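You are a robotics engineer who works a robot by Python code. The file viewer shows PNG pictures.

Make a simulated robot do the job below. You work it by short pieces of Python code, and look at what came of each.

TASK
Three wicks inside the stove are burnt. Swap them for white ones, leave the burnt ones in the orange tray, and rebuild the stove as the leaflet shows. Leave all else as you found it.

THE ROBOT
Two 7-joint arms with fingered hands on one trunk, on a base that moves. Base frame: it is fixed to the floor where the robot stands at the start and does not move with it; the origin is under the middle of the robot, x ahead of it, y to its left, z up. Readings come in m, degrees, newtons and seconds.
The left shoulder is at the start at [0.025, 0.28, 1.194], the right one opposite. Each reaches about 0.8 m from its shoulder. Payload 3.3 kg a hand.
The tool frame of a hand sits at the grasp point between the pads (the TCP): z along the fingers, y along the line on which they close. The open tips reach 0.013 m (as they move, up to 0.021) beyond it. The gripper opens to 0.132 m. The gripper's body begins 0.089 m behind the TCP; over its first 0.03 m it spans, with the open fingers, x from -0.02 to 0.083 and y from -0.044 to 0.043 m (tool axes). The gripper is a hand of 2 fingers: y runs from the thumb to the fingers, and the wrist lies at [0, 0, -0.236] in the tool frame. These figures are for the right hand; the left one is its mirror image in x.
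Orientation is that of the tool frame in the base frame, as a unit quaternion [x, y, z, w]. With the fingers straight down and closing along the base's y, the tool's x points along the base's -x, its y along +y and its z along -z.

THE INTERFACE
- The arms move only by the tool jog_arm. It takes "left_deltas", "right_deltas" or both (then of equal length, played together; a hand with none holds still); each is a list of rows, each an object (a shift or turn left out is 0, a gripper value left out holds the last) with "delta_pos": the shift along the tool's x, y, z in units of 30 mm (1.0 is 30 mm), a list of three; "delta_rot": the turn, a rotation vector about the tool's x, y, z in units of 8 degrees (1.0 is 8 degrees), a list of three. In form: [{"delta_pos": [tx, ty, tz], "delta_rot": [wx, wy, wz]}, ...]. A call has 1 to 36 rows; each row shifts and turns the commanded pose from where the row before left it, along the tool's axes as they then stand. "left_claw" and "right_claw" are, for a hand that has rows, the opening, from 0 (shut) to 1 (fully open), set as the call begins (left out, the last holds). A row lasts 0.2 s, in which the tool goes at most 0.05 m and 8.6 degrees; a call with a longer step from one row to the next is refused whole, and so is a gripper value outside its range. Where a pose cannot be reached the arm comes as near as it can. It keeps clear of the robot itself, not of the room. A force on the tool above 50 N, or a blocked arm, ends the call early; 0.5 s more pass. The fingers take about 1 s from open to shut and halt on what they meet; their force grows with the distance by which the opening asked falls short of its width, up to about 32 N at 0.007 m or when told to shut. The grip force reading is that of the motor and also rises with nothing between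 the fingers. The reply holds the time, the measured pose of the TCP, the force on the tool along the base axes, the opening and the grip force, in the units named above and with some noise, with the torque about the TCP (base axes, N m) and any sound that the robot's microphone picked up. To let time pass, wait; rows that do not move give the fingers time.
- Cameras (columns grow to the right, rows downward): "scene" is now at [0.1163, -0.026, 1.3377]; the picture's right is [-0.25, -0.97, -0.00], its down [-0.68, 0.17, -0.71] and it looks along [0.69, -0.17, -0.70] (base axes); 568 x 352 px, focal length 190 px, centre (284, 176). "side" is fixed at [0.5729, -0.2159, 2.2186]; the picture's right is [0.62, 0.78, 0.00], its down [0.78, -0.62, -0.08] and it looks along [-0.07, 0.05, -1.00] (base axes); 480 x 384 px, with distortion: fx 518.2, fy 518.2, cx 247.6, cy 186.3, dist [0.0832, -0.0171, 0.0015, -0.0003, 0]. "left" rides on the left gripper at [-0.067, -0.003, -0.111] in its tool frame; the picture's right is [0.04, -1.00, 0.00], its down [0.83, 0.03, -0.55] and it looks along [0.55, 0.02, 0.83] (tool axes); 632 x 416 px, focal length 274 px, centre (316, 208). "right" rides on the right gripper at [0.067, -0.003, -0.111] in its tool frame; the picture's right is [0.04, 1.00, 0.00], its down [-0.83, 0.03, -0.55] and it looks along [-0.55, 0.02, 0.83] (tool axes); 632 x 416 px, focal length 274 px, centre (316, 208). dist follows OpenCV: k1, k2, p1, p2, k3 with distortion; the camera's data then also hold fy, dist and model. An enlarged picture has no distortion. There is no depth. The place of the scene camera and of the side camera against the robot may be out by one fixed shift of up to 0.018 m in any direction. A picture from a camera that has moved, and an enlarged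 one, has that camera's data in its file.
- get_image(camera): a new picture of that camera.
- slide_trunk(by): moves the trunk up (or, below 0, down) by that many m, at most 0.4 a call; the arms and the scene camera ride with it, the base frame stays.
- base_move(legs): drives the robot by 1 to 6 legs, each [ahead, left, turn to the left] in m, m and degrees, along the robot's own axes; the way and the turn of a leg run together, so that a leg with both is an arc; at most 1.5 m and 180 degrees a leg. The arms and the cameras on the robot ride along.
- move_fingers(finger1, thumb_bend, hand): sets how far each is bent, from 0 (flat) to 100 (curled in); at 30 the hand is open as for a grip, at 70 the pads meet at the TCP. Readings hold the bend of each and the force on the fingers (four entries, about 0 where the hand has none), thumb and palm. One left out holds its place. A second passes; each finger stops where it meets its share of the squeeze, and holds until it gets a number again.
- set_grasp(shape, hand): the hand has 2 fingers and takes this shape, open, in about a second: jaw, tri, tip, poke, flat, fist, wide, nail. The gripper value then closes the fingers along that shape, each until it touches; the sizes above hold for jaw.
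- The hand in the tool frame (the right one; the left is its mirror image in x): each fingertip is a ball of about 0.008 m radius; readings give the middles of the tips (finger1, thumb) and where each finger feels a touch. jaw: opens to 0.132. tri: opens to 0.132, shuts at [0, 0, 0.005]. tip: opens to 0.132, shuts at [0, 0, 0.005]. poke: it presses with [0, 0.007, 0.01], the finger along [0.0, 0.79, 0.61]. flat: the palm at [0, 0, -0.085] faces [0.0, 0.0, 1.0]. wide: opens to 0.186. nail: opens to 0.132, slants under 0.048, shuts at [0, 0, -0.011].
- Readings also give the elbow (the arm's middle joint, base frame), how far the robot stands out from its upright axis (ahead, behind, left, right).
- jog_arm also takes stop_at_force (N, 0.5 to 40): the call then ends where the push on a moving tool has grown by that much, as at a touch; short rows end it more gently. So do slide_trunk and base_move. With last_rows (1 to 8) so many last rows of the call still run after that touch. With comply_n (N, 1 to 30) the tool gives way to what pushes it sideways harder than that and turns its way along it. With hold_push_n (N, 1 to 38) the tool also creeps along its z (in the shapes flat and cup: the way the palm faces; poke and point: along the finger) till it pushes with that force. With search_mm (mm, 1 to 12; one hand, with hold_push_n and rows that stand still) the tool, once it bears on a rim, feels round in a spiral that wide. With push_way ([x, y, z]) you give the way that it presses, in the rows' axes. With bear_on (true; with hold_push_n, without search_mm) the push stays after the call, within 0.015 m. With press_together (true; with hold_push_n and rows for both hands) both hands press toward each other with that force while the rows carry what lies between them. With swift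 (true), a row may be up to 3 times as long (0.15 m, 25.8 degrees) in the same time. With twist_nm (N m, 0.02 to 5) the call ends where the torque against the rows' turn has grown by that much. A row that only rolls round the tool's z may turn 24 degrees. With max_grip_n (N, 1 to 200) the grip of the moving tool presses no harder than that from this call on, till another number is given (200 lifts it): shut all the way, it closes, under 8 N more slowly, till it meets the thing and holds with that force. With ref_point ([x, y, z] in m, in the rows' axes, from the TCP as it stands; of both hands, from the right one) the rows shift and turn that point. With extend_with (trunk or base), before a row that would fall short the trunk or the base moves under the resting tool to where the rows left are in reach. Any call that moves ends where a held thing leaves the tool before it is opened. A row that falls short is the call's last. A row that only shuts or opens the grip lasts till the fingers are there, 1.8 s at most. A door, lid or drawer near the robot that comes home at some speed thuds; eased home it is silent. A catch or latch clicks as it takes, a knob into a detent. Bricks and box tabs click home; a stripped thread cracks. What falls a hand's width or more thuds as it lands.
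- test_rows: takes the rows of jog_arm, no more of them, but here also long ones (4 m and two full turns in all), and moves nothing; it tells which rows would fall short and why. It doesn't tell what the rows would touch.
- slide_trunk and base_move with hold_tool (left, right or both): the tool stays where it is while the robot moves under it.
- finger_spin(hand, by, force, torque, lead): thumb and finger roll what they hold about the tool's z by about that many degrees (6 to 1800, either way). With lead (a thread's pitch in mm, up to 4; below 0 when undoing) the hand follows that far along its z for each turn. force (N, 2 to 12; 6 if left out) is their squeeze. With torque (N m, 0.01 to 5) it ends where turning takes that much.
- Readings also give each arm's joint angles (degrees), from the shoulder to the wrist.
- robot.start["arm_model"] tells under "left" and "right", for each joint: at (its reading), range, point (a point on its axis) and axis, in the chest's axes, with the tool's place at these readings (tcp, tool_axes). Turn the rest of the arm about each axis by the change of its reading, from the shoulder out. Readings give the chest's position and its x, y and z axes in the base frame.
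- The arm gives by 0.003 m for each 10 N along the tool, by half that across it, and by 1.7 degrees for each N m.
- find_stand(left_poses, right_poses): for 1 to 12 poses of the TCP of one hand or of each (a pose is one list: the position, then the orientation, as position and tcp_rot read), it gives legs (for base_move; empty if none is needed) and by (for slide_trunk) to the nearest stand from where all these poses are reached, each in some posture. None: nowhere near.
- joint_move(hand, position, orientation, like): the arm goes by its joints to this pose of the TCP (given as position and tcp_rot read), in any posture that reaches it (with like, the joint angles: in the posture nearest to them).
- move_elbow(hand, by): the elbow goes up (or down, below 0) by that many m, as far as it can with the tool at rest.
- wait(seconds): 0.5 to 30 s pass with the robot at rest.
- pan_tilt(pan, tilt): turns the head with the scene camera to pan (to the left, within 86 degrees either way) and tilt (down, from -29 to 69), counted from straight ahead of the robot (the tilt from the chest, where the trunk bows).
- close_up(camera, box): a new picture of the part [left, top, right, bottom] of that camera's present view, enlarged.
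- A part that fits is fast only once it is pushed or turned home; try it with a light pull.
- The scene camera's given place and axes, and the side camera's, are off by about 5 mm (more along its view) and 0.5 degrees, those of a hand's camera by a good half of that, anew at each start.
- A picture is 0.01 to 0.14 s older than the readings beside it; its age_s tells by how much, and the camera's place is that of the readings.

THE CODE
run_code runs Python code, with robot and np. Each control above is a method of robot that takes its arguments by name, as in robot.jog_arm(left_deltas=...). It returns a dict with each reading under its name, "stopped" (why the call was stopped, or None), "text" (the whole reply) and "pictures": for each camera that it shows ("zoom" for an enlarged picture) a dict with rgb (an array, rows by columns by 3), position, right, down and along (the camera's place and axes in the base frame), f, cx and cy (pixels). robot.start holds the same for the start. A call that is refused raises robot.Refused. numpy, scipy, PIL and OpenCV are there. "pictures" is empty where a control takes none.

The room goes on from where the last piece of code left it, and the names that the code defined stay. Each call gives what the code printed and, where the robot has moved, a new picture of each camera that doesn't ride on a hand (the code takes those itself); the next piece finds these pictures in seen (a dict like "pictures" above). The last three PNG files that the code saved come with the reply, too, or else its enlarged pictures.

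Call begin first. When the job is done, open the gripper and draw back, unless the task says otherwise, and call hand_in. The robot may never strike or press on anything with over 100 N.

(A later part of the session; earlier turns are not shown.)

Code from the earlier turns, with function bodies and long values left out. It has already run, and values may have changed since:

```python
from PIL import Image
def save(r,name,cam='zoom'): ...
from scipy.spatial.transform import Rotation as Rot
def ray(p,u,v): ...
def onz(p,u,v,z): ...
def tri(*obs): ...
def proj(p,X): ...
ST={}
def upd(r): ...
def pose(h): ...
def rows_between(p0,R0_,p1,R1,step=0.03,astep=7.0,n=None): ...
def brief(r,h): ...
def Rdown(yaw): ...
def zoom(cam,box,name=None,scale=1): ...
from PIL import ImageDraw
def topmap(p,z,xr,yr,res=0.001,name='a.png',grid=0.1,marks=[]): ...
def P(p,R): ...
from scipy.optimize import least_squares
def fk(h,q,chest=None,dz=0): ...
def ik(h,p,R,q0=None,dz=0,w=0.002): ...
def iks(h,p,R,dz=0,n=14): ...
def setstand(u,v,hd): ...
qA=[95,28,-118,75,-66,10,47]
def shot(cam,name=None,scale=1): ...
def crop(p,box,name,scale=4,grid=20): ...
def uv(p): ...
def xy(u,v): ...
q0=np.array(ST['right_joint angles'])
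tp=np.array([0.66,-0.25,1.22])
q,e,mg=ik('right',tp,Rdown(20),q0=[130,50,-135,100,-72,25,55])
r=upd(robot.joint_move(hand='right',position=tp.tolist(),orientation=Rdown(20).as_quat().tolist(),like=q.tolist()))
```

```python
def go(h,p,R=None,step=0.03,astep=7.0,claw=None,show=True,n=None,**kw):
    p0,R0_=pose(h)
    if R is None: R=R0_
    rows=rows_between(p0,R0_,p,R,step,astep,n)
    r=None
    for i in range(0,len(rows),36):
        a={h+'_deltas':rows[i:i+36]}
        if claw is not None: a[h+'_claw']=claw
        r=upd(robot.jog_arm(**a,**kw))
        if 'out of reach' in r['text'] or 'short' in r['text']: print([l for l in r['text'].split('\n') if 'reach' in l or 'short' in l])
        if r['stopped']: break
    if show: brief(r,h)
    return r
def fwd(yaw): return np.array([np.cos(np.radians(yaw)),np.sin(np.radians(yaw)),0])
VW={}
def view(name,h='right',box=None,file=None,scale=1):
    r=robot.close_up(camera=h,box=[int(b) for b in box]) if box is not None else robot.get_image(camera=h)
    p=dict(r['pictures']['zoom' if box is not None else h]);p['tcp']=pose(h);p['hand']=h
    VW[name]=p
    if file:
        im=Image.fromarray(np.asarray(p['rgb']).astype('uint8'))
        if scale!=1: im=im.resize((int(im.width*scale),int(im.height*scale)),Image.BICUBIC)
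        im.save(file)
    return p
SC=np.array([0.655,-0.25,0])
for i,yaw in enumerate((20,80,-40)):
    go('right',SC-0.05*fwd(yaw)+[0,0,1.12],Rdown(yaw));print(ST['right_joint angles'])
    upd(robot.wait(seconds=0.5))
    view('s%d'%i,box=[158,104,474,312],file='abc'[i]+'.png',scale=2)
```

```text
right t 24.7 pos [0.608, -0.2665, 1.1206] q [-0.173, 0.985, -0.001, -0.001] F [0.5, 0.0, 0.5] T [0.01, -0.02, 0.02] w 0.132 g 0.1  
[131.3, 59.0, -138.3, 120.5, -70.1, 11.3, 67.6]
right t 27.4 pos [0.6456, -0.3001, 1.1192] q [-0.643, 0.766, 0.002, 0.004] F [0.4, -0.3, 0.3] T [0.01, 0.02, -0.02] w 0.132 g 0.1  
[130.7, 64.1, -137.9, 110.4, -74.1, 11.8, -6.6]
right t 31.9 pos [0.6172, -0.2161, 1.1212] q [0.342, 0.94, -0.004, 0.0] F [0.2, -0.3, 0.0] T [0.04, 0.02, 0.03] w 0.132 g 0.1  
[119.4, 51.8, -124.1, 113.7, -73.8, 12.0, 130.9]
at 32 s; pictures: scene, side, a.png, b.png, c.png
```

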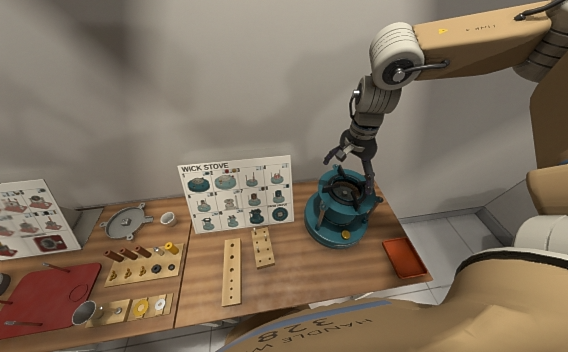

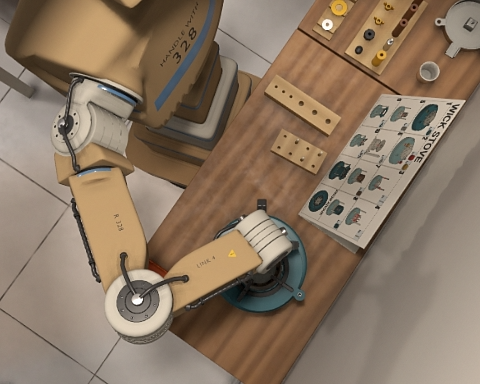

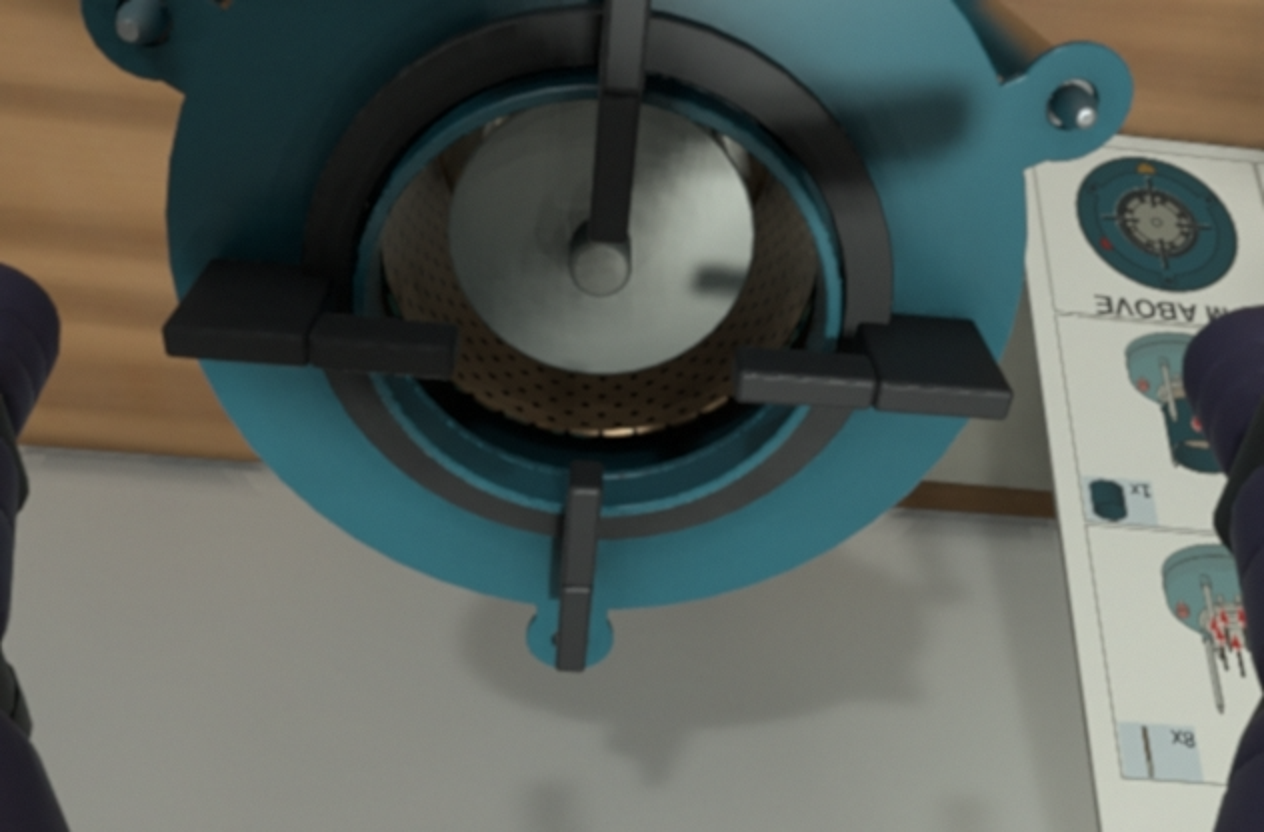

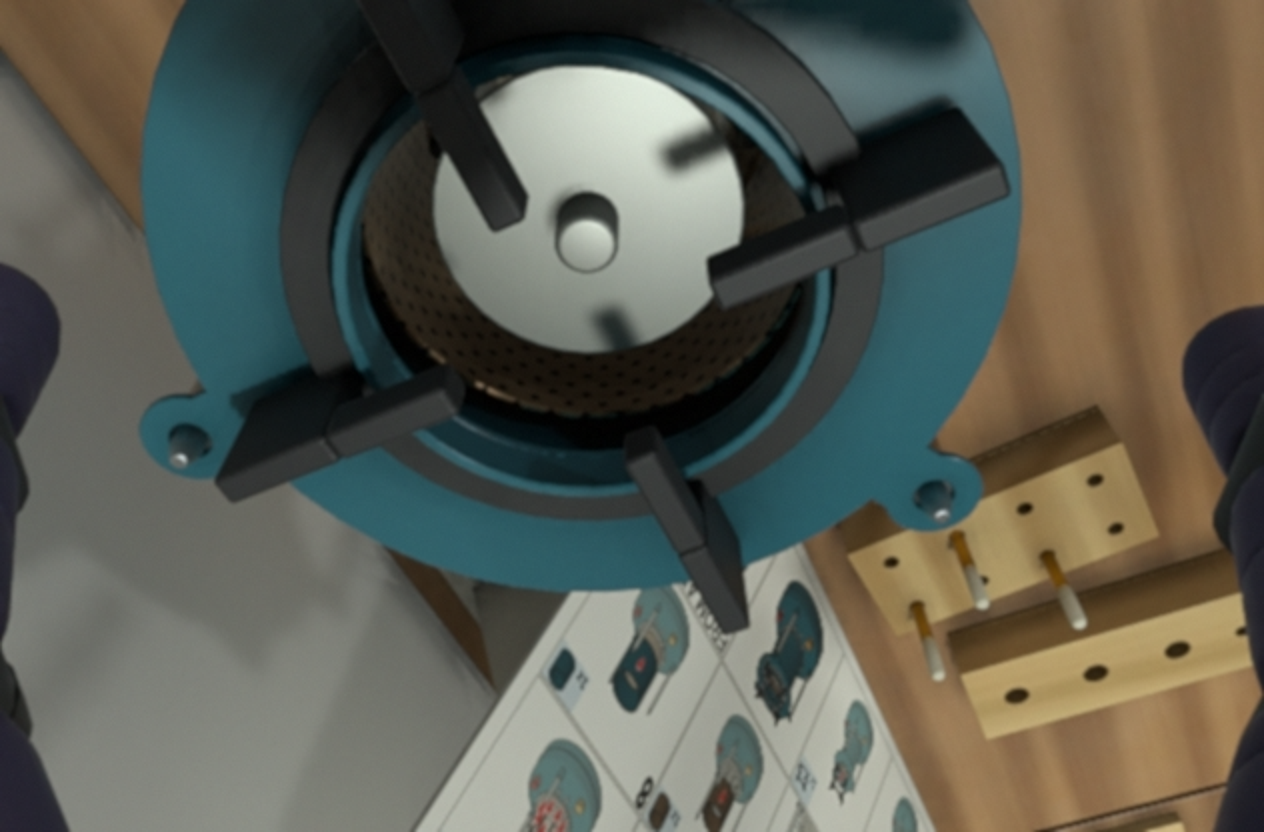

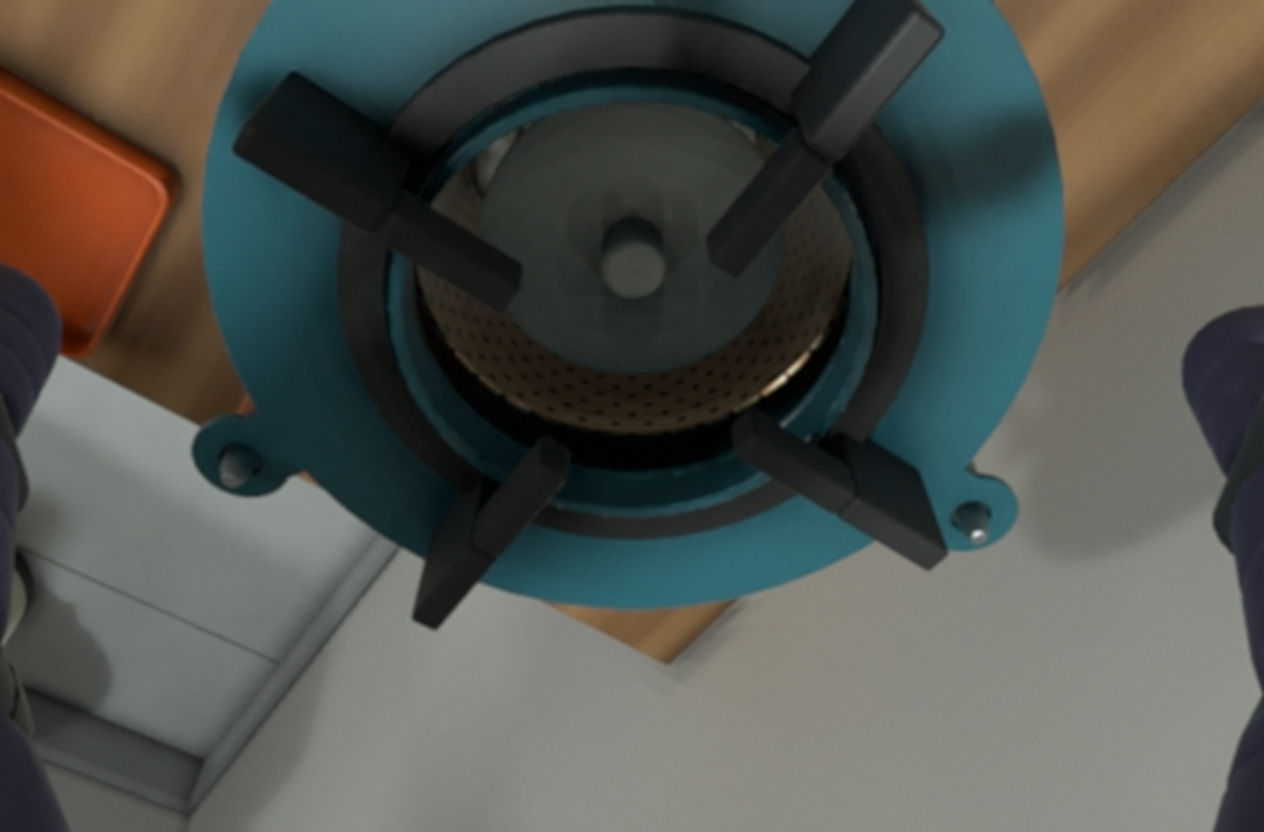

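```python
def T(name,u,v,s=2): return (VW[name],u/s,v/s)
print('knob',tri(T('s0',600,267),T('s1',587,244),T('s2',633,268)))
print('pinA',tri(T('s0',1086,119),T('s1',942,515)))
print('pinB',tri(T('s0',129,30),T('s2',233,478)))
print('pinC',tri(T('s1',179,461),T('s2',979,536)))
go('right',[0.5,-0.05,1.12],Rdown(30))
r=upd(robot.slide_trunk(by=-0.08));brief(r,'right')
BC=np.array([0.47,0.07,0])
k=0
for yaw,z,back,tilt in [(30,0.93,0.07,0),(80,0.93,0.08,0),(120,0.92,0.07,0),(80,0.88,0.03,-12),(30,0.88,0.05,10),(-15,0.93,0.06,0)]:
    R=Rdown(yaw)*Rot.from_euler('y',tilt,degrees=True)
    tp=BC-back*fwd(yaw)+[0,0,z]
    q,e,mg=ik('right',tp,R,q0=qA);print(np.round(q),round(e,4),round(mg),uv(tp))
```

```text
knob (array([ 0.6636, -0.2531,  0.978 ]), [0.0004, 0.0011, 0.0009])
pinA (array([ 0.5807, -0.1747,  1.0041]), [0.0001, 0.0001])
pinB (array([ 0.6375, -0.3644,  1.0051]), [0.0005, 0.0005])
pinC (array([ 0.7733, -0.2194,  1.0046]), [0.0012, 0.0012])
right t 35.4 pos [0.5, -0.0509, 1.1188] q [-0.261, 0.965, 0.001, 0.001] F [0.3, 0.2, -0.5] T [0.0, 0.03, 0.02] w 0.132 g 0.1  
right t 37.0 pos [0.5001, -0.0519, 1.0401] q [-0.261, 0.965, 0.001, 0.001] F [-0.4, -1.0, -0.6] T [-0.02, -0.04, -0.03] w 0.132 g 0.1  
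[  94.   -6. -115.   94.  -65.    2.  102.] 0.0 17 [ 0.402 -0.084]
[  95.    5. -117.  101.  -63.   -1.   47.] 0.0 21 [ 0.434 -0.139]
[  92.    6. -116.   87.  -64.    3.   -6.] 0.0 20 [ 0.486 -0.136]
[  79.    9. -108.   93.  -60.  -19.   33.] 0.0 24 [ 0.457 -0.095]
[  83.   -9. -116.   67.  -66.   12.   81.] 0.0 14 [ 0.422 -0.08 ]
[  90.  -14. -112.   75.  -69.    5.  138.] 0.0 9 [ 0.419 -0.036]
at 37 s; pictures: scene, side
```

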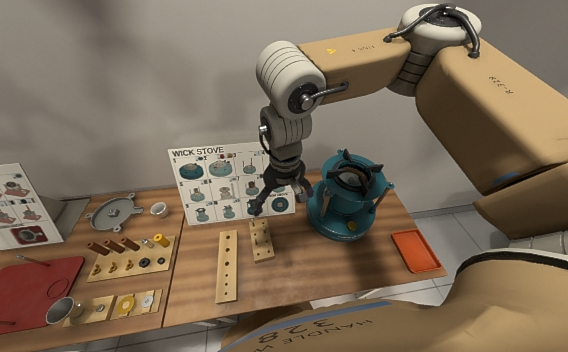

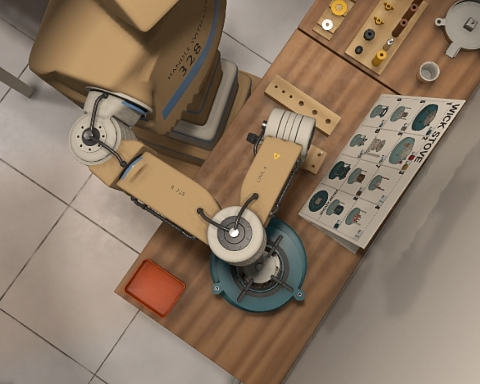

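```python
ims=[]
for k,(yaw,z,back,tilt) in enumerate([(-15,0.93,0.06,0),(30,0.93,0.06,0),(30,0.88,0.05,10),(80,0.88,0.03,-12),(80,0.93,0.08,0),(120,0.92,0.07,0)]):
    R=Rdown(yaw)*Rot.from_euler('y',tilt,degrees=True)
    tp=BC-back*fwd(yaw)+[0,0,z]
    r=go('right',tp,R)
    if r['stopped']: break
    upd(robot.wait(seconds=0.5))
    p=view('c%d'%k,box=[130,30,502,275]);ims.append(np.asarray(p['rgb']).astype('uint8'))
Image.fromarray(np.vstack([np.hstack(ims[0:2]),np.hstack(ims[2:4]),np.hstack(ims[4:6])])).save('a.png')
```

```text
right t 38.9 pos [0.4097, 0.0853, 0.9292] q [0.13, 0.991, -0.001, 0.0] F [0.5, -0.3, 0.1] T [0.0, -0.03, -0.01] w 0.132 g 0.0  
right t 41.3 pos [0.4197, 0.0414, 0.9319] q [-0.258, 0.966, 0.0, -0.002] F [-0.2, -0.2, -0.5] T [-0.01, 0.03, 0.0] w 0.132 g 0.1  
right t 42.7 pos [0.426, 0.0458, 0.8796] q [-0.261, 0.962, -0.022, -0.081] F [-0.1, 0.0, 0.3] T [0.0, 0.02, -0.01] w 0.132 g 0.2  
right t 45.2 pos [0.465, 0.0379, 0.8811] q [-0.638, 0.763, 0.067, 0.078] F [0.6, -0.1, -0.5] T [-0.01, -0.01, -0.04] w 0.132 g 0.1  
right t 46.7 pos [0.4572, -0.0064, 0.9308] q [-0.642, 0.767, 0.001, 0.002] F [0.0, 0.9, -0.6] T [-0.04, 0.03, 0.02] w 0.132 g 0.0  
right t 48.8 pos [0.5038, 0.0097, 0.9199] q [0.868, -0.497, -0.002, 0.0] F [0.7, -0.4, 0.4] T [-0.02, -0.03, 0.01] w 0.132 g 0.1
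at 49 s; pictures: scene, side, a.png
```

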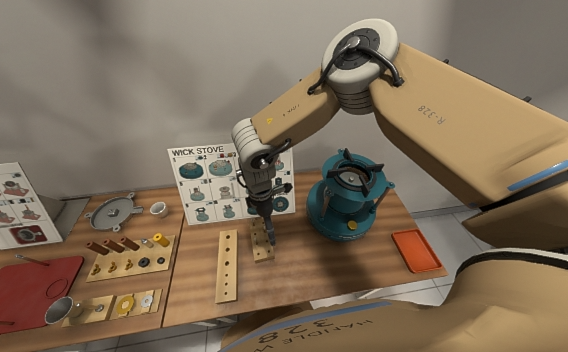

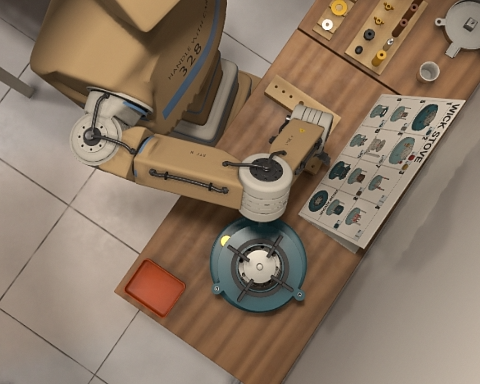

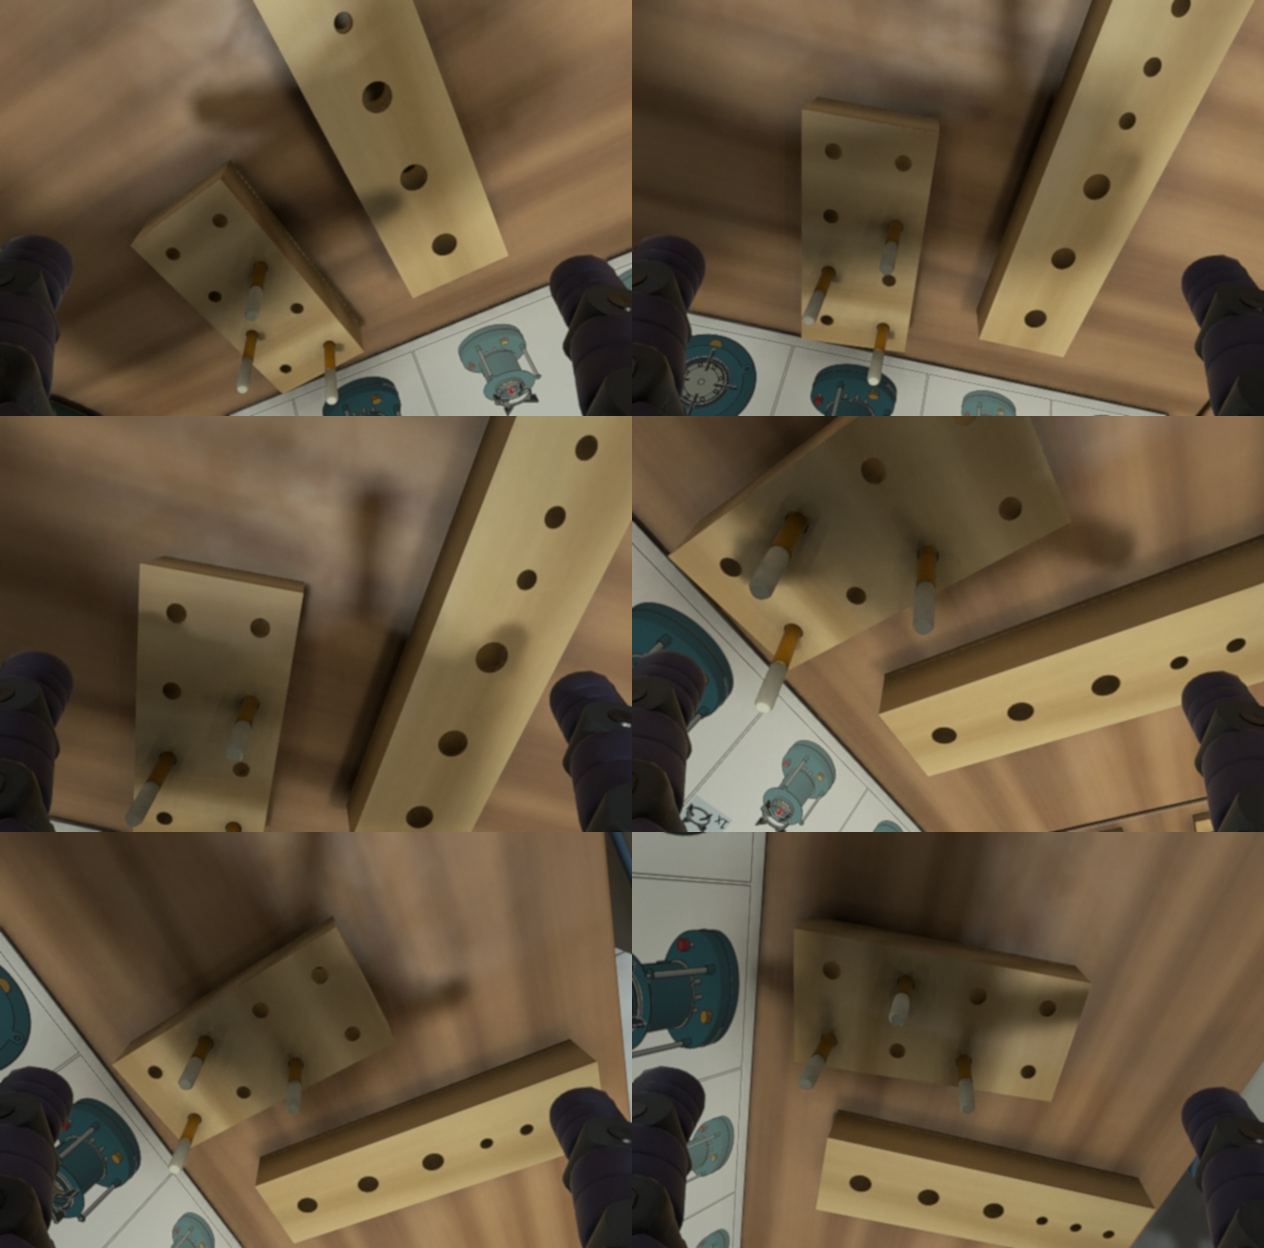

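```python
ob={0:dict(a1=(173,254),a2=(220,220),b1=(215,296),c2=(297,308),d1=(286,369),L1=(444,244),L2=(413,177),L3=(377,97)),
1:dict(a1=(833,151),a2=(903,163),b1=(830,216),c2=(889,280),d1=(827,320),L1=(1035,318),L2=(1063,258),L3=(1097,186),L4=(1127,121),L5=(1152,67)),
2:dict(a1=(176,613),a2=(260,628),b1=(172,690),c2=(241,769),d1=(165,818),L1=(419,817),L2=(453,743),L3=(492,657),L4=(527,579),L5=(555,517),L6=(586,447)),
3:dict(a2=(1010,508),b1=(873,470),c2=(856,595),d1=(731,567),L1=(944,735),L2=(1020,711),L3=(1105,685),L4=(1179,662),L5=(1236,645)),
4:dict(a1=(319,975),a2=(352,1034),b1=(261,1011),c2=(243,1092),d1=(155,1072),L1=(307,1205),L2=(368,1184),L3=(433,1162),L4=(486,1143),L5=(526,1129)),
5:dict(a1=(1047,1008),a2=(1028,1072),b1=(978,996),c2=(897,1051),d1=(831,970),L1=(860,1183),L2=(928,1197),L3=(993,1211),L4=(1042,1220),L5=(1076,1227),L6=(1108,1234))}
OBS=[]
for k,d in ob.items():
    for nm,(u,v) in d.items(): OBS.append(('c%d'%k,nm,u-632*(k%2)+0.0,v-416*(k//2)+0.0))
for v_,nm,u,v in [('s0','knob',600,267),('s1','knob',587,244),('s2','knob',633,268),('s0','pA',1086,119),('s1','pA',942,515),('s0','pB',129,30),('s2','pB',233,478),('s1','pC',179,461),('s2','pC',979,536)]:
    OBS.append((v_,nm,u/2,v/2))
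def corr(p,c):
    M=np.array([p['right'],p['down'],p['along']],float).T
    M=Rot.from_matrix(M).as_matrix()
    q=dict(p);q['position']=np.array(p['position'])+M@c[:3]
    M2=M@Rot.from_rotvec(c[3:6]).as_matrix()
    q['right'],q['down'],q['along']=M2.T
    return q
def bundle(OBS,c0=np.zeros(6),fixc=False,verbose=True):
    names=sorted({o[1] for o in OBS});views=sorted({o[0] for o in OBS})
    X0=[tri(*[(VW[o[0]],o[2],o[3]) for o in OBS if o[1]==n])[0] for n in names]
    def f(x):
        c=x[:6];X=x[6:6+3*len(names)].reshape(-1,3);D=x[6+3*len(names):].reshape(-1,6)
        cams={v:corr(VW[v],c+D[i]) for i,v in enumerate(views)}
        res=[(proj(cams[o[0]],X[names.index(o[1])])-[o[2],o[3]])/0.6 for o in OBS]
        pr=(c-c0)/(np.r_[[0.003]*3,[0.006]*3]*(1e-3 if fixc else 1))
        return np.r_[np.concatenate(res),pr,(D/np.r_[[0.0004]*3,[0.0012]*3]).ravel()]
    s=least_squares(f,np.r_[c0,np.ravel(X0),np.zeros(6*len(views))],x_scale=0.001,loss='soft_l1',f_scale=2)
    c=s.x[:6];X=dict(zip(names,s.x[6:6+3*len(names)].reshape(-1,3)))
    if verbose:
        print('cal',c,'rms px',np.sqrt(np.mean((s.fun[:2*len(OBS)]*0.6)**2)))
        print('sd',np.sqrt(np.diag(np.linalg.inv(s.jac.T@s.jac)))[:6])
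        print(s.x[6+3*len(names):].reshape(-1,6))
        for n in names: print(n,X[n])
    return c,X
CAL,XB=bundle(OBS)
```

```text
cal [-0.0006  0.0002  0.0052 -0.0011  0.0067  0.0019] rms px 0.2806186676944912
sd [0.0008 0.0013 0.0017 0.0025 0.0033 0.0045]
[[ 0.0003  0.0001  0.0002  0.0001  0.0003  0.0007]
 [-0.0001 -0.     -0.0002 -0.0001 -0.0002  0.0001]
 [-0.     -0.0001 -0.0001  0.0001 -0.0002 -0.0001]
 [ 0.0001  0.      0.0003  0.0002  0.0003 -0.0011]
 [-0.0001  0.     -0.0002 -0.     -0.      0.0003]
 [ 0.0001 -0.      0.     -0.0001  0.0005  0.0001]
 [-0.0001 -0.      0.     -0.0001 -0.0001 -0.0005]
 [-0.0001  0.0001  0.0001 -0.0003 -0.0003  0.0005]
 [-0.0001 -0.0001 -0.0001  0.0001 -0.0002  0.    ]]
L1 [0.4822 0.1469 0.7947]
L2 [0.4389 0.1338 0.7948]
L3 [0.3956 0.1208 0.7951]
L4 [0.3622 0.1104 0.7953]
L5 [0.3385 0.1029 0.7959]
L6 [0.3143 0.0959 0.7951]
a1 [ 0.4537 -0.0071  0.7954]
a2 [0.4398 0.0263 0.7955]
b1 [0.4867 0.0067 0.7954]
c2 [0.5065 0.0538 0.795 ]
d1 [0.5537 0.0344 0.7947]
knob [ 0.663  -0.2521  0.9808]
pA [ 0.5819 -0.1765  1.0073]
pB [ 0.6385 -0.3605  1.0062]
pC [ 0.7699 -0.2194  1.0066]
at 49 s; pictures: none, as the robot has not moved
```

```python
go('right',[0.46,-0.09,0.92],Rdown(40))
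r=upd(robot.set_grasp(shape='tip',hand='right'));print(r['right_fingertips'])
r=upd(robot.jog_arm(right_deltas=[{}]*3,right_claw=0.0));print(r['right_fingertips'],r['right_gripper_width'])
go('right',[0.46,-0.09,0.82])
view('tipshut',box=[237,130,395,234],file='a.png',scale=2)
view('x',file='b.png',scale=2)
r=go('right',[0.46,-0.09,0.75],step=0.004,stop_at_force=3);print(r['text'])
```

```text
right t 52.0 pos [0.4602, -0.0916, 0.9204] q [-0.344, 0.939, -0.002, 0.002] F [-0.7, 0.0, -0.5] T [0.02, 0.02, 0.01] w 0.132 g 0.1  
[[0.0002, 0.0739, 0.0046], [0.0002, -0.0739, 0.0057]]
[[-0.0001, 0.004, 0.0054], [0.001, -0.0368, 0.0039]] 0.0256
right t 60.3 pos [0.4601, -0.0897, 0.8187] q [-0.346, 0.938, -0.002, 0.001] F [0.8, -0.2, 0.0] T [-0.01, -0.02, -0.02] w 0.0031 g 0.0  
right t 63.5 pos [0.4603, -0.0892, 0.7739] q [-0.346, 0.938, -0.002, 0.001] F [-0.2, 0.2, 1.7] T [-0.02, 0.0, -0.04] w 0.0 g 32.0 STOP: stopped in row 14 (right hand): the force on the tool changed by as much as was asked; the commanded pose now lies on the row's line, as far along as the tool got
clock: 63.5
left_position: [0.2054, 0.278, 1.3123]
left_tcp_rot: [-0.281, 0.96, 0.0, 0.0]
left_force: [0.3, 0.0, -0.7]
left_ft_torque: [-0.02, -0.03, 0.03]
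left_gripper_width: 0.1319
left_grasp_force: 0.0
left_shape: jaw
left_bend: [30.0, 30.0]
left_finger forces: [0.0, 0.1, 0.1, 0.0, 0.1, 0.1]
left_fingertips: [[0.0005, 0.0734, 0.0055], [-0.0001, -0.0748, 0.0055]]
left_joint angles: [168.2, 30.4, -125.0, 112.0, -83.8, 62.7, -116.7]
left_elbow: [-0.0154, 0.2927, 1.5666]
right_position: [0.4603, -0.0892, 0.7739]
right_tcp_rot: [-0.346, 0.938, -0.002, 0.001]
right_force: [-0.2, 0.2, 1.7]
right_ft_torque: [-0.02, 0.0, -0.04]
right_gripper_width: 0.0
right_grasp_force: 32.0
right_shape: tip
right_bend: [72.0, 72.0]
right_finger forces: [0.1, 0.0, 0.0, 0.0, 0.1, 0.0]
right_fingertips: [[-0.0002, 0.0039, 0.0044], [-0.0005, -0.0049, 0.0031]]
right_joint angles: [71.7, 14.3, -125.8, 93.2, -50.4, -20.5, 69.8]
right_elbow: [0.5486, -0.223, 1.2054]
right joints allow a turn about the tool's z of: [120.0, -250.0]
trunk travel left (down, up): [-0.595, 0.166]
robot x, y, heading: [0.1244, -0.1011, 32.7]
stands out: [0.361, 0.301, 0.479, 0.399]
chest position: [0.1307, -0.0957, 1.3132]
chest axes: [[0.8421, 0.5393, -0.0082], [-0.5394, 0.8421, -0.0005], [0.0067, 0.0048, 1.0]]
head pan, tilt: [-25.0, 50.0]
stopped in row 14 (right hand): the force on the tool changed by as much as was asked; the commanded pose now lies on the row's line, as far along as the tool got
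at 64 s; pictures: scene, side, a.png, b.png
```

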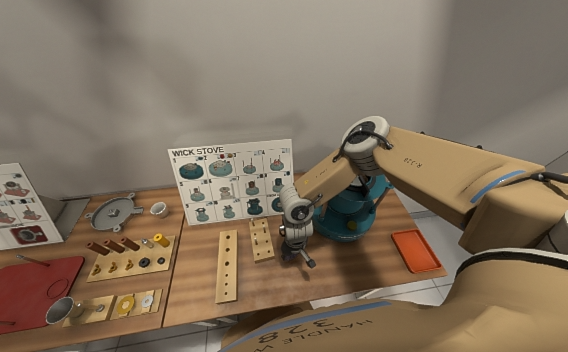

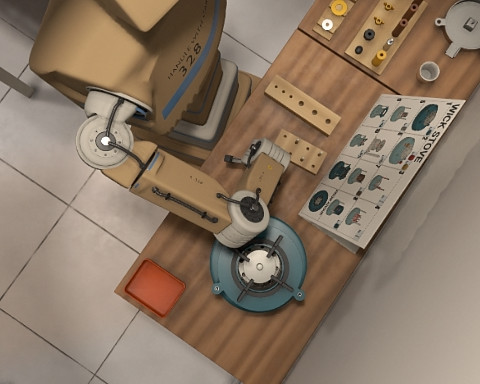

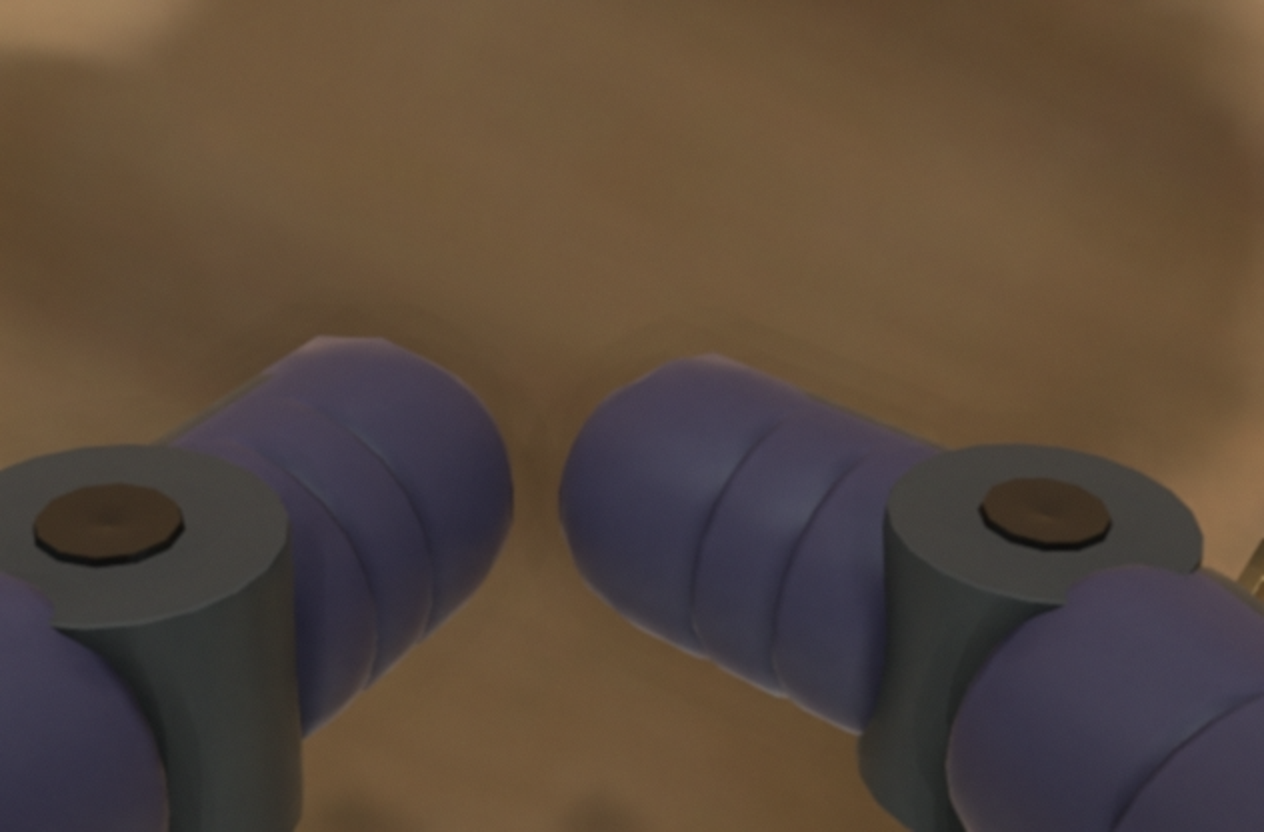

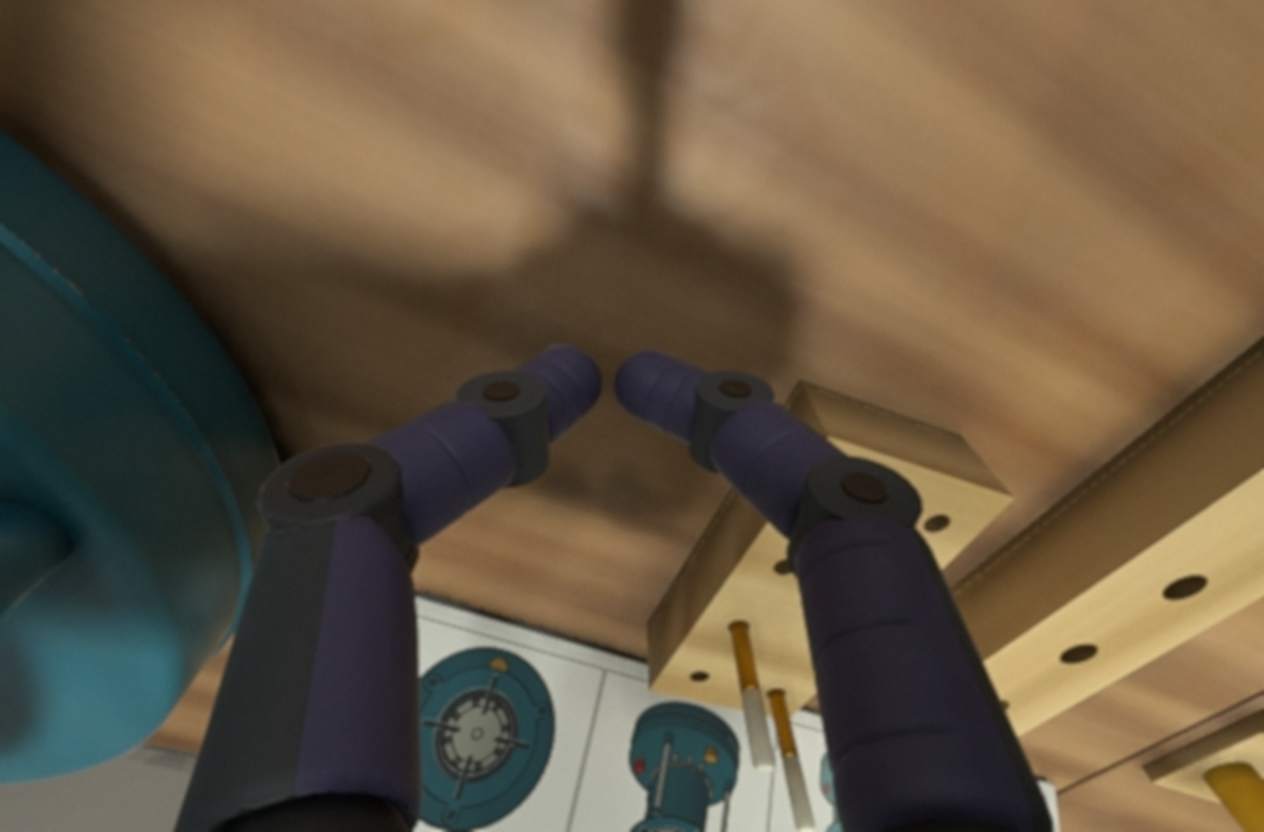

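```python
r=go('right',[0.46,-0.09,0.86],claw=0.5)
def TC(name,u,v,s=1): return (corr(VW[name],CAL),u/s,v/s)
print(tri(TC('c1',818-632,97),TC('c2',160,557-416),TC('c4',335,917-832),TC('c5',1079-632,967-832),TC('x',803,381,2)))
print(tri(TC('c1',803-632,109),TC('c2',139,564-416),TC('c4',333,926-832),TC('c5',1089-632,982-832)))
print(r['right_fingertips'],r['right_bend'])
def tipcheck(name,tips,file,c=None):
    p=corr(VW[name],CAL if c is None else c);t,R=VW[name]['tcp']
    im=Image.fromarray(np.asarray(p['rgb']).astype('uint8'));im=im.resize((im.width*2,im.height*2),Image.BICUBIC);d=ImageDraw.Draw(im)
    for tp in tips:
        X=t+R.apply(tp);o=np.array(p['position']);n=(X-o)/np.linalg.norm(X-o);a=np.cross(n,[0,0,1.]);a/=np.linalg.norm(a);b=np.cross(n,a)
        pts=[tuple(2*proj(p,X+0.008*(np.cos(s)*a+np.sin(s)*b))) for s in np.linspace(0,2*np.pi,60)]
        d.line(pts,fill='yellow')
    im.save(file)
upd(robot.wait(seconds=1));print(ST['right_fingertips'],ST['right_gripper_width'])
view('th',box=[200,110,432,263]);tipcheck('th',ST['right_fingertips'],'a.png')
```

```text
right t 64.6 pos [0.4601, -0.0908, 0.8624] q [-0.346, 0.938, -0.001, 0.003] F [-0.3, -0.3, -0.1] T [0.02, 0.0, -0.01] w 0.0651 g 0.1  
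(array([ 0.4422, -0.0283,  0.7646]), [0.0009, 0.0017, 0.0004, 0.0007, 0.0016])
(array([ 0.4439, -0.0283,  0.7933]), [0.0006, 0.0006, 0.0003, 0.0003])
[[-0.0002, 0.0397, 0.0048], [-0.0004, -0.0426, 0.0039]] [50.0, 50.0]
[[0.0004, 0.041, 0.0054], [-0.0001, -0.0423, 0.0046]] 0.0658
at 66 s; pictures: scene, side, a.png
```

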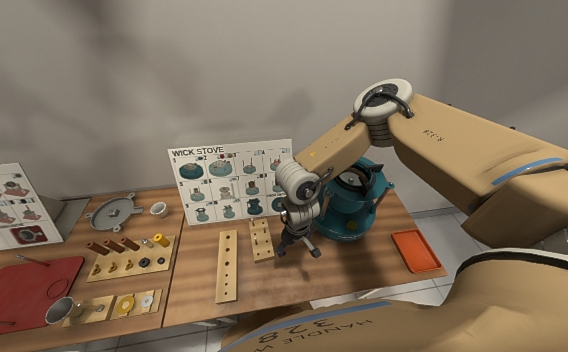

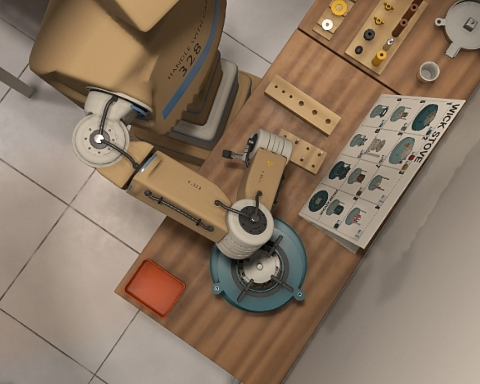

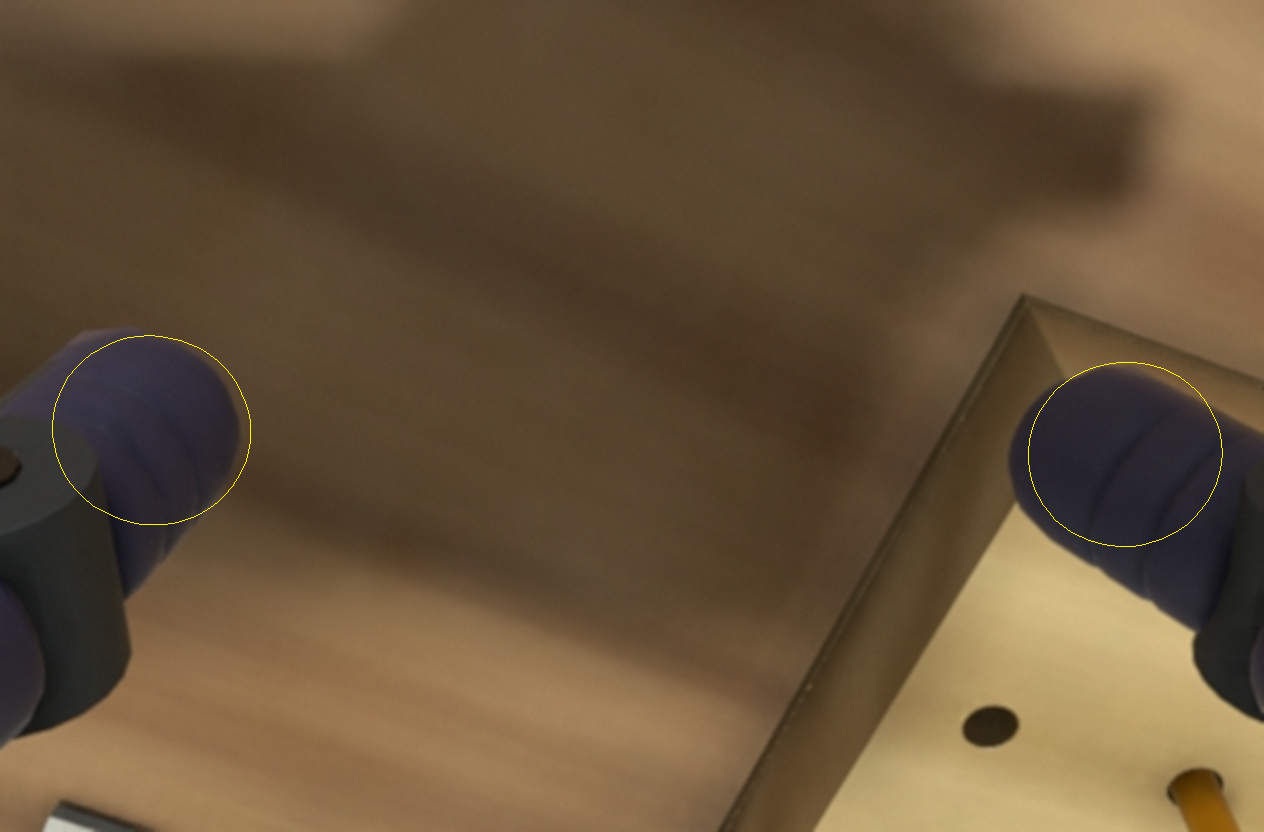

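```python
for v_,u,v in [('c1',818-632,97),('c2',160,557-416),('c4',335,917-832),('c5',1079-632,967-832)]: OBS.append((v_,'tab',u,v))
def bundle2(OBS,extra):
    names=sorted({o[1] for o in OBS});views=sorted({o[0] for o in OBS})
    X0=[tri(*[(VW[o[0]],o[2],o[3]) for o in OBS if o[1]==n])[0] for n in names]
    def f(x):
        c=x[:6];X=x[6:6+3*len(names)].reshape(-1,3);D=x[6+3*len(names):].reshape(-1,6)
        cams={v:corr(VW[v],c+D[i]) for i,v in enumerate(views)}
        res=[(proj(cams[o[0]],X[names.index(o[1])])-[o[2],o[3]])/0.5 for o in OBS]
        return np.r_[np.concatenate(res),c/np.r_[[0.003]*3,[0.006]*3],(D/np.r_[[0.0003]*3,[0.001]*3]).ravel(),extra(c,dict(zip(names,X)))]
    s=least_squares(f,np.r_[CAL,np.ravel(X0),np.zeros(6*len(views))],x_scale=0.001,loss='soft_l1',f_scale=2)
    c=s.x[:6];X=dict(zip(names,s.x[6:6+3*len(names)].reshape(-1,3)))
    print('cal',c,'rms',np.sqrt(np.mean((s.fun[:2*len(OBS)]*0.5)**2)),'extra',extra(c,X));print('sd',np.sqrt(np.diag(np.linalg.inv(s.jac.T@s.jac)))[:6])
    for n in names: print(n,X[n])
    return c,X
def extra(c,X):
    p=corr(VW['th'],c);t,R=VW['th']['tcp']
    m=proj(p,t+R.apply([0.0001,-0.0006,0.005]))
    p0=corr(VW['th'],CAL0);m0=proj(p0,t+R.apply([0.0001,-0.0006,0.005]))
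    return np.r_[(m-m0-[-15.5/2,-1.5/2])/[2.5,4],(X['tab'][2]-0.7622)/0.001]
CAL0=CAL.copy()
CAL,XB=bundle2(OBS,extra)
```

```text
cal [ 0.0004 -0.0006  0.0062  0.      0.0034  0.0024] rms 0.38884144598400977 extra [1.7694 1.4158 1.6093]
sd [0.0006 0.0007 0.0014 0.0021 0.0026 0.004 ]
L1 [0.4822 0.1473 0.7925]
L2 [0.4388 0.1342 0.7925]
L3 [0.3954 0.1213 0.7927]
L4 [0.3618 0.111  0.7927]
L5 [0.3379 0.1036 0.7933]
L6 [0.3134 0.0967 0.7921]
a1 [ 0.4534 -0.0072  0.7934]
a2 [0.4395 0.0264 0.7934]
b1 [0.4865 0.0066 0.7934]
c2 [0.5065 0.0538 0.793 ]
d1 [0.5538 0.0343 0.7928]
knob [ 0.663  -0.252   0.9787]
pA [ 0.5817 -0.1761  1.0051]
pB [ 0.6382 -0.3608  1.0043]
pC [ 0.7702 -0.2194  1.0045]
tab [ 0.4423 -0.0287  0.7638]
at 66 s; pictures: none, as the robot has not moved
```

```python
SC=np.array([0.6632,-0.2521,0])
def cam(name): return corr(VW[name],CAL) if VW[name].get('hand')=='right' else VW[name]
def fitcirc(pts,z0,r0,s=2,fixz=False,fixr=False,c0=None):
    c0=SC[:2] if c0 is None else np.array(c0[:2])
    cams={v:cam(v) for v in pts}
    def f(x):
        res=[]
        for v,l in pts.items():
            for u,w in l:
                X=onz(cams[v],u/s,w/s,x[2]);res.append((np.linalg.norm(X[:2]-x[:2])-x[3])*1000)
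        res+= [(x[2]-z0)*(1e5 if fixz else 1),(x[3]-r0)*(1e5 if fixr else 1)]
        return res
    o=least_squares(f,np.r_[c0,z0,r0],x_scale=0.001);print('circle c',o.x[:2],'z %.4f r %.4f'%tuple(o.x[2:]),'rms mm %.2f'%np.sqrt(np.mean(o.fun[:-2]**2)))
    return o.x
def overlay(name,circs=[],pts=[],file='a.png',s=2,lines=[]):
    p=cam(name)
    im=Image.fromarray(np.asarray(p['rgb']).astype('uint8'));im=im.resize((int(im.width*s),int(im.height*s)),Image.BICUBIC);d=ImageDraw.Draw(im)
    for c in circs:
        a=np.linspace(0,2*np.pi,121);P_=np.stack([c[0]+c[3]*np.cos(a),c[1]+c[3]*np.sin(a),np.full_like(a,c[2])],-1)
        for x,y in s*proj(p,P_): d.point((x,y),fill='yellow');d.point((x+1,y),fill='yellow')
    for X in pts:
        x,y=s*proj(p,X);d.line([(x-5,y),(x+5,y)],fill='red');d.line([(x,y-5),(x,y+5)],fill='red')
    for A,B in lines:
        d.line([tuple(s*proj(p,A)),tuple(s*proj(p,B))],fill='lime')
    if file: im.save(file)
    return im
plate=fitcirc({'s0':[(167,215),(1027,215),(400,563),(850,547),(262,463),(700,600)],'s1':[(142,180),(1021,180),(590,590),(400,557),(950,415),(180,62)],'s2':[(204,215),(1063,215),(630,609),(270,3),(820,567),(380,537)]},0.99,0.096)
ring=fitcirc({'s0':[(304,250),(893,280),(480,25),(740,35),(440,491),(700,525)],'s1':[(280,240),(883,270),(590,520),(440,484),(780,455),(790,50)],'s2':[(338,280),(929,275),(630,538),(640,9),(470,57)]},0.995,0.067)
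col=fitcirc({'s0':[(356,290),(842,290),(520,509),(700,498),(500,97),(720,105)],'s1':[(332,265),(832,275),(585,496),(600,51)],'s2':[(388,290),(877,290),(630,517),(640,86)]},1.0,0.055)
disc=fitcirc({'s0':[(449,235),(754,235),(603,374)],'s1':[(433,205),(744,205),(588,353),(590,67)],'s2':[(480,235),(786,235),(633,374)]},0.96,0.04)
osl=fitcirc({'s0':[(382,255),(818,260),(600,436)],'s1':[(362,220),(585,416),(470,385)],'s2':[(417,260),(853,260),(633,434)]},0.97,0.054)
fins=[tri(TC('s0',168,343,2),TC('s2',424,623,2)),tri(TC('s0',1008,405,2),TC('s1',735,628,2)),tri(TC('s0',571,668,2),TC('s1',225,492,2),TC('s2',938,562,2)),]
print(fins)
overlay('s1',[plate,ring,col,disc,osl],file='a.png');overlay('s0',[plate,ring,col,disc,osl],file='b.png');
```

```text
circle c [ 0.6625 -0.2518] z 0.9980 r 0.0982 rms mm 1.02
circle c [ 0.663  -0.2519] z 1.0017 r 0.0678 rms mm 0.64
circle c [ 0.6629 -0.252 ] z 1.0089 r 0.0551 rms mm 0.68
circle c [ 0.663  -0.2519] z 0.9648 r 0.0395 rms mm 0.26
circle c [ 0.6637 -0.2517] z 0.9707 r 0.0558 rms mm 0.13
[(array([ 0.6886, -0.336 ,  1.0305]), [0.0001, 0.0001]), (array([ 0.6375, -0.1663,  1.0279]), [0.0003, 0.0003]), (array([ 0.748 , -0.226 ,  1.0293]), [0.0007, 0.0001, 0.0007])]
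at 66 s; pictures: a.png, b.png
```

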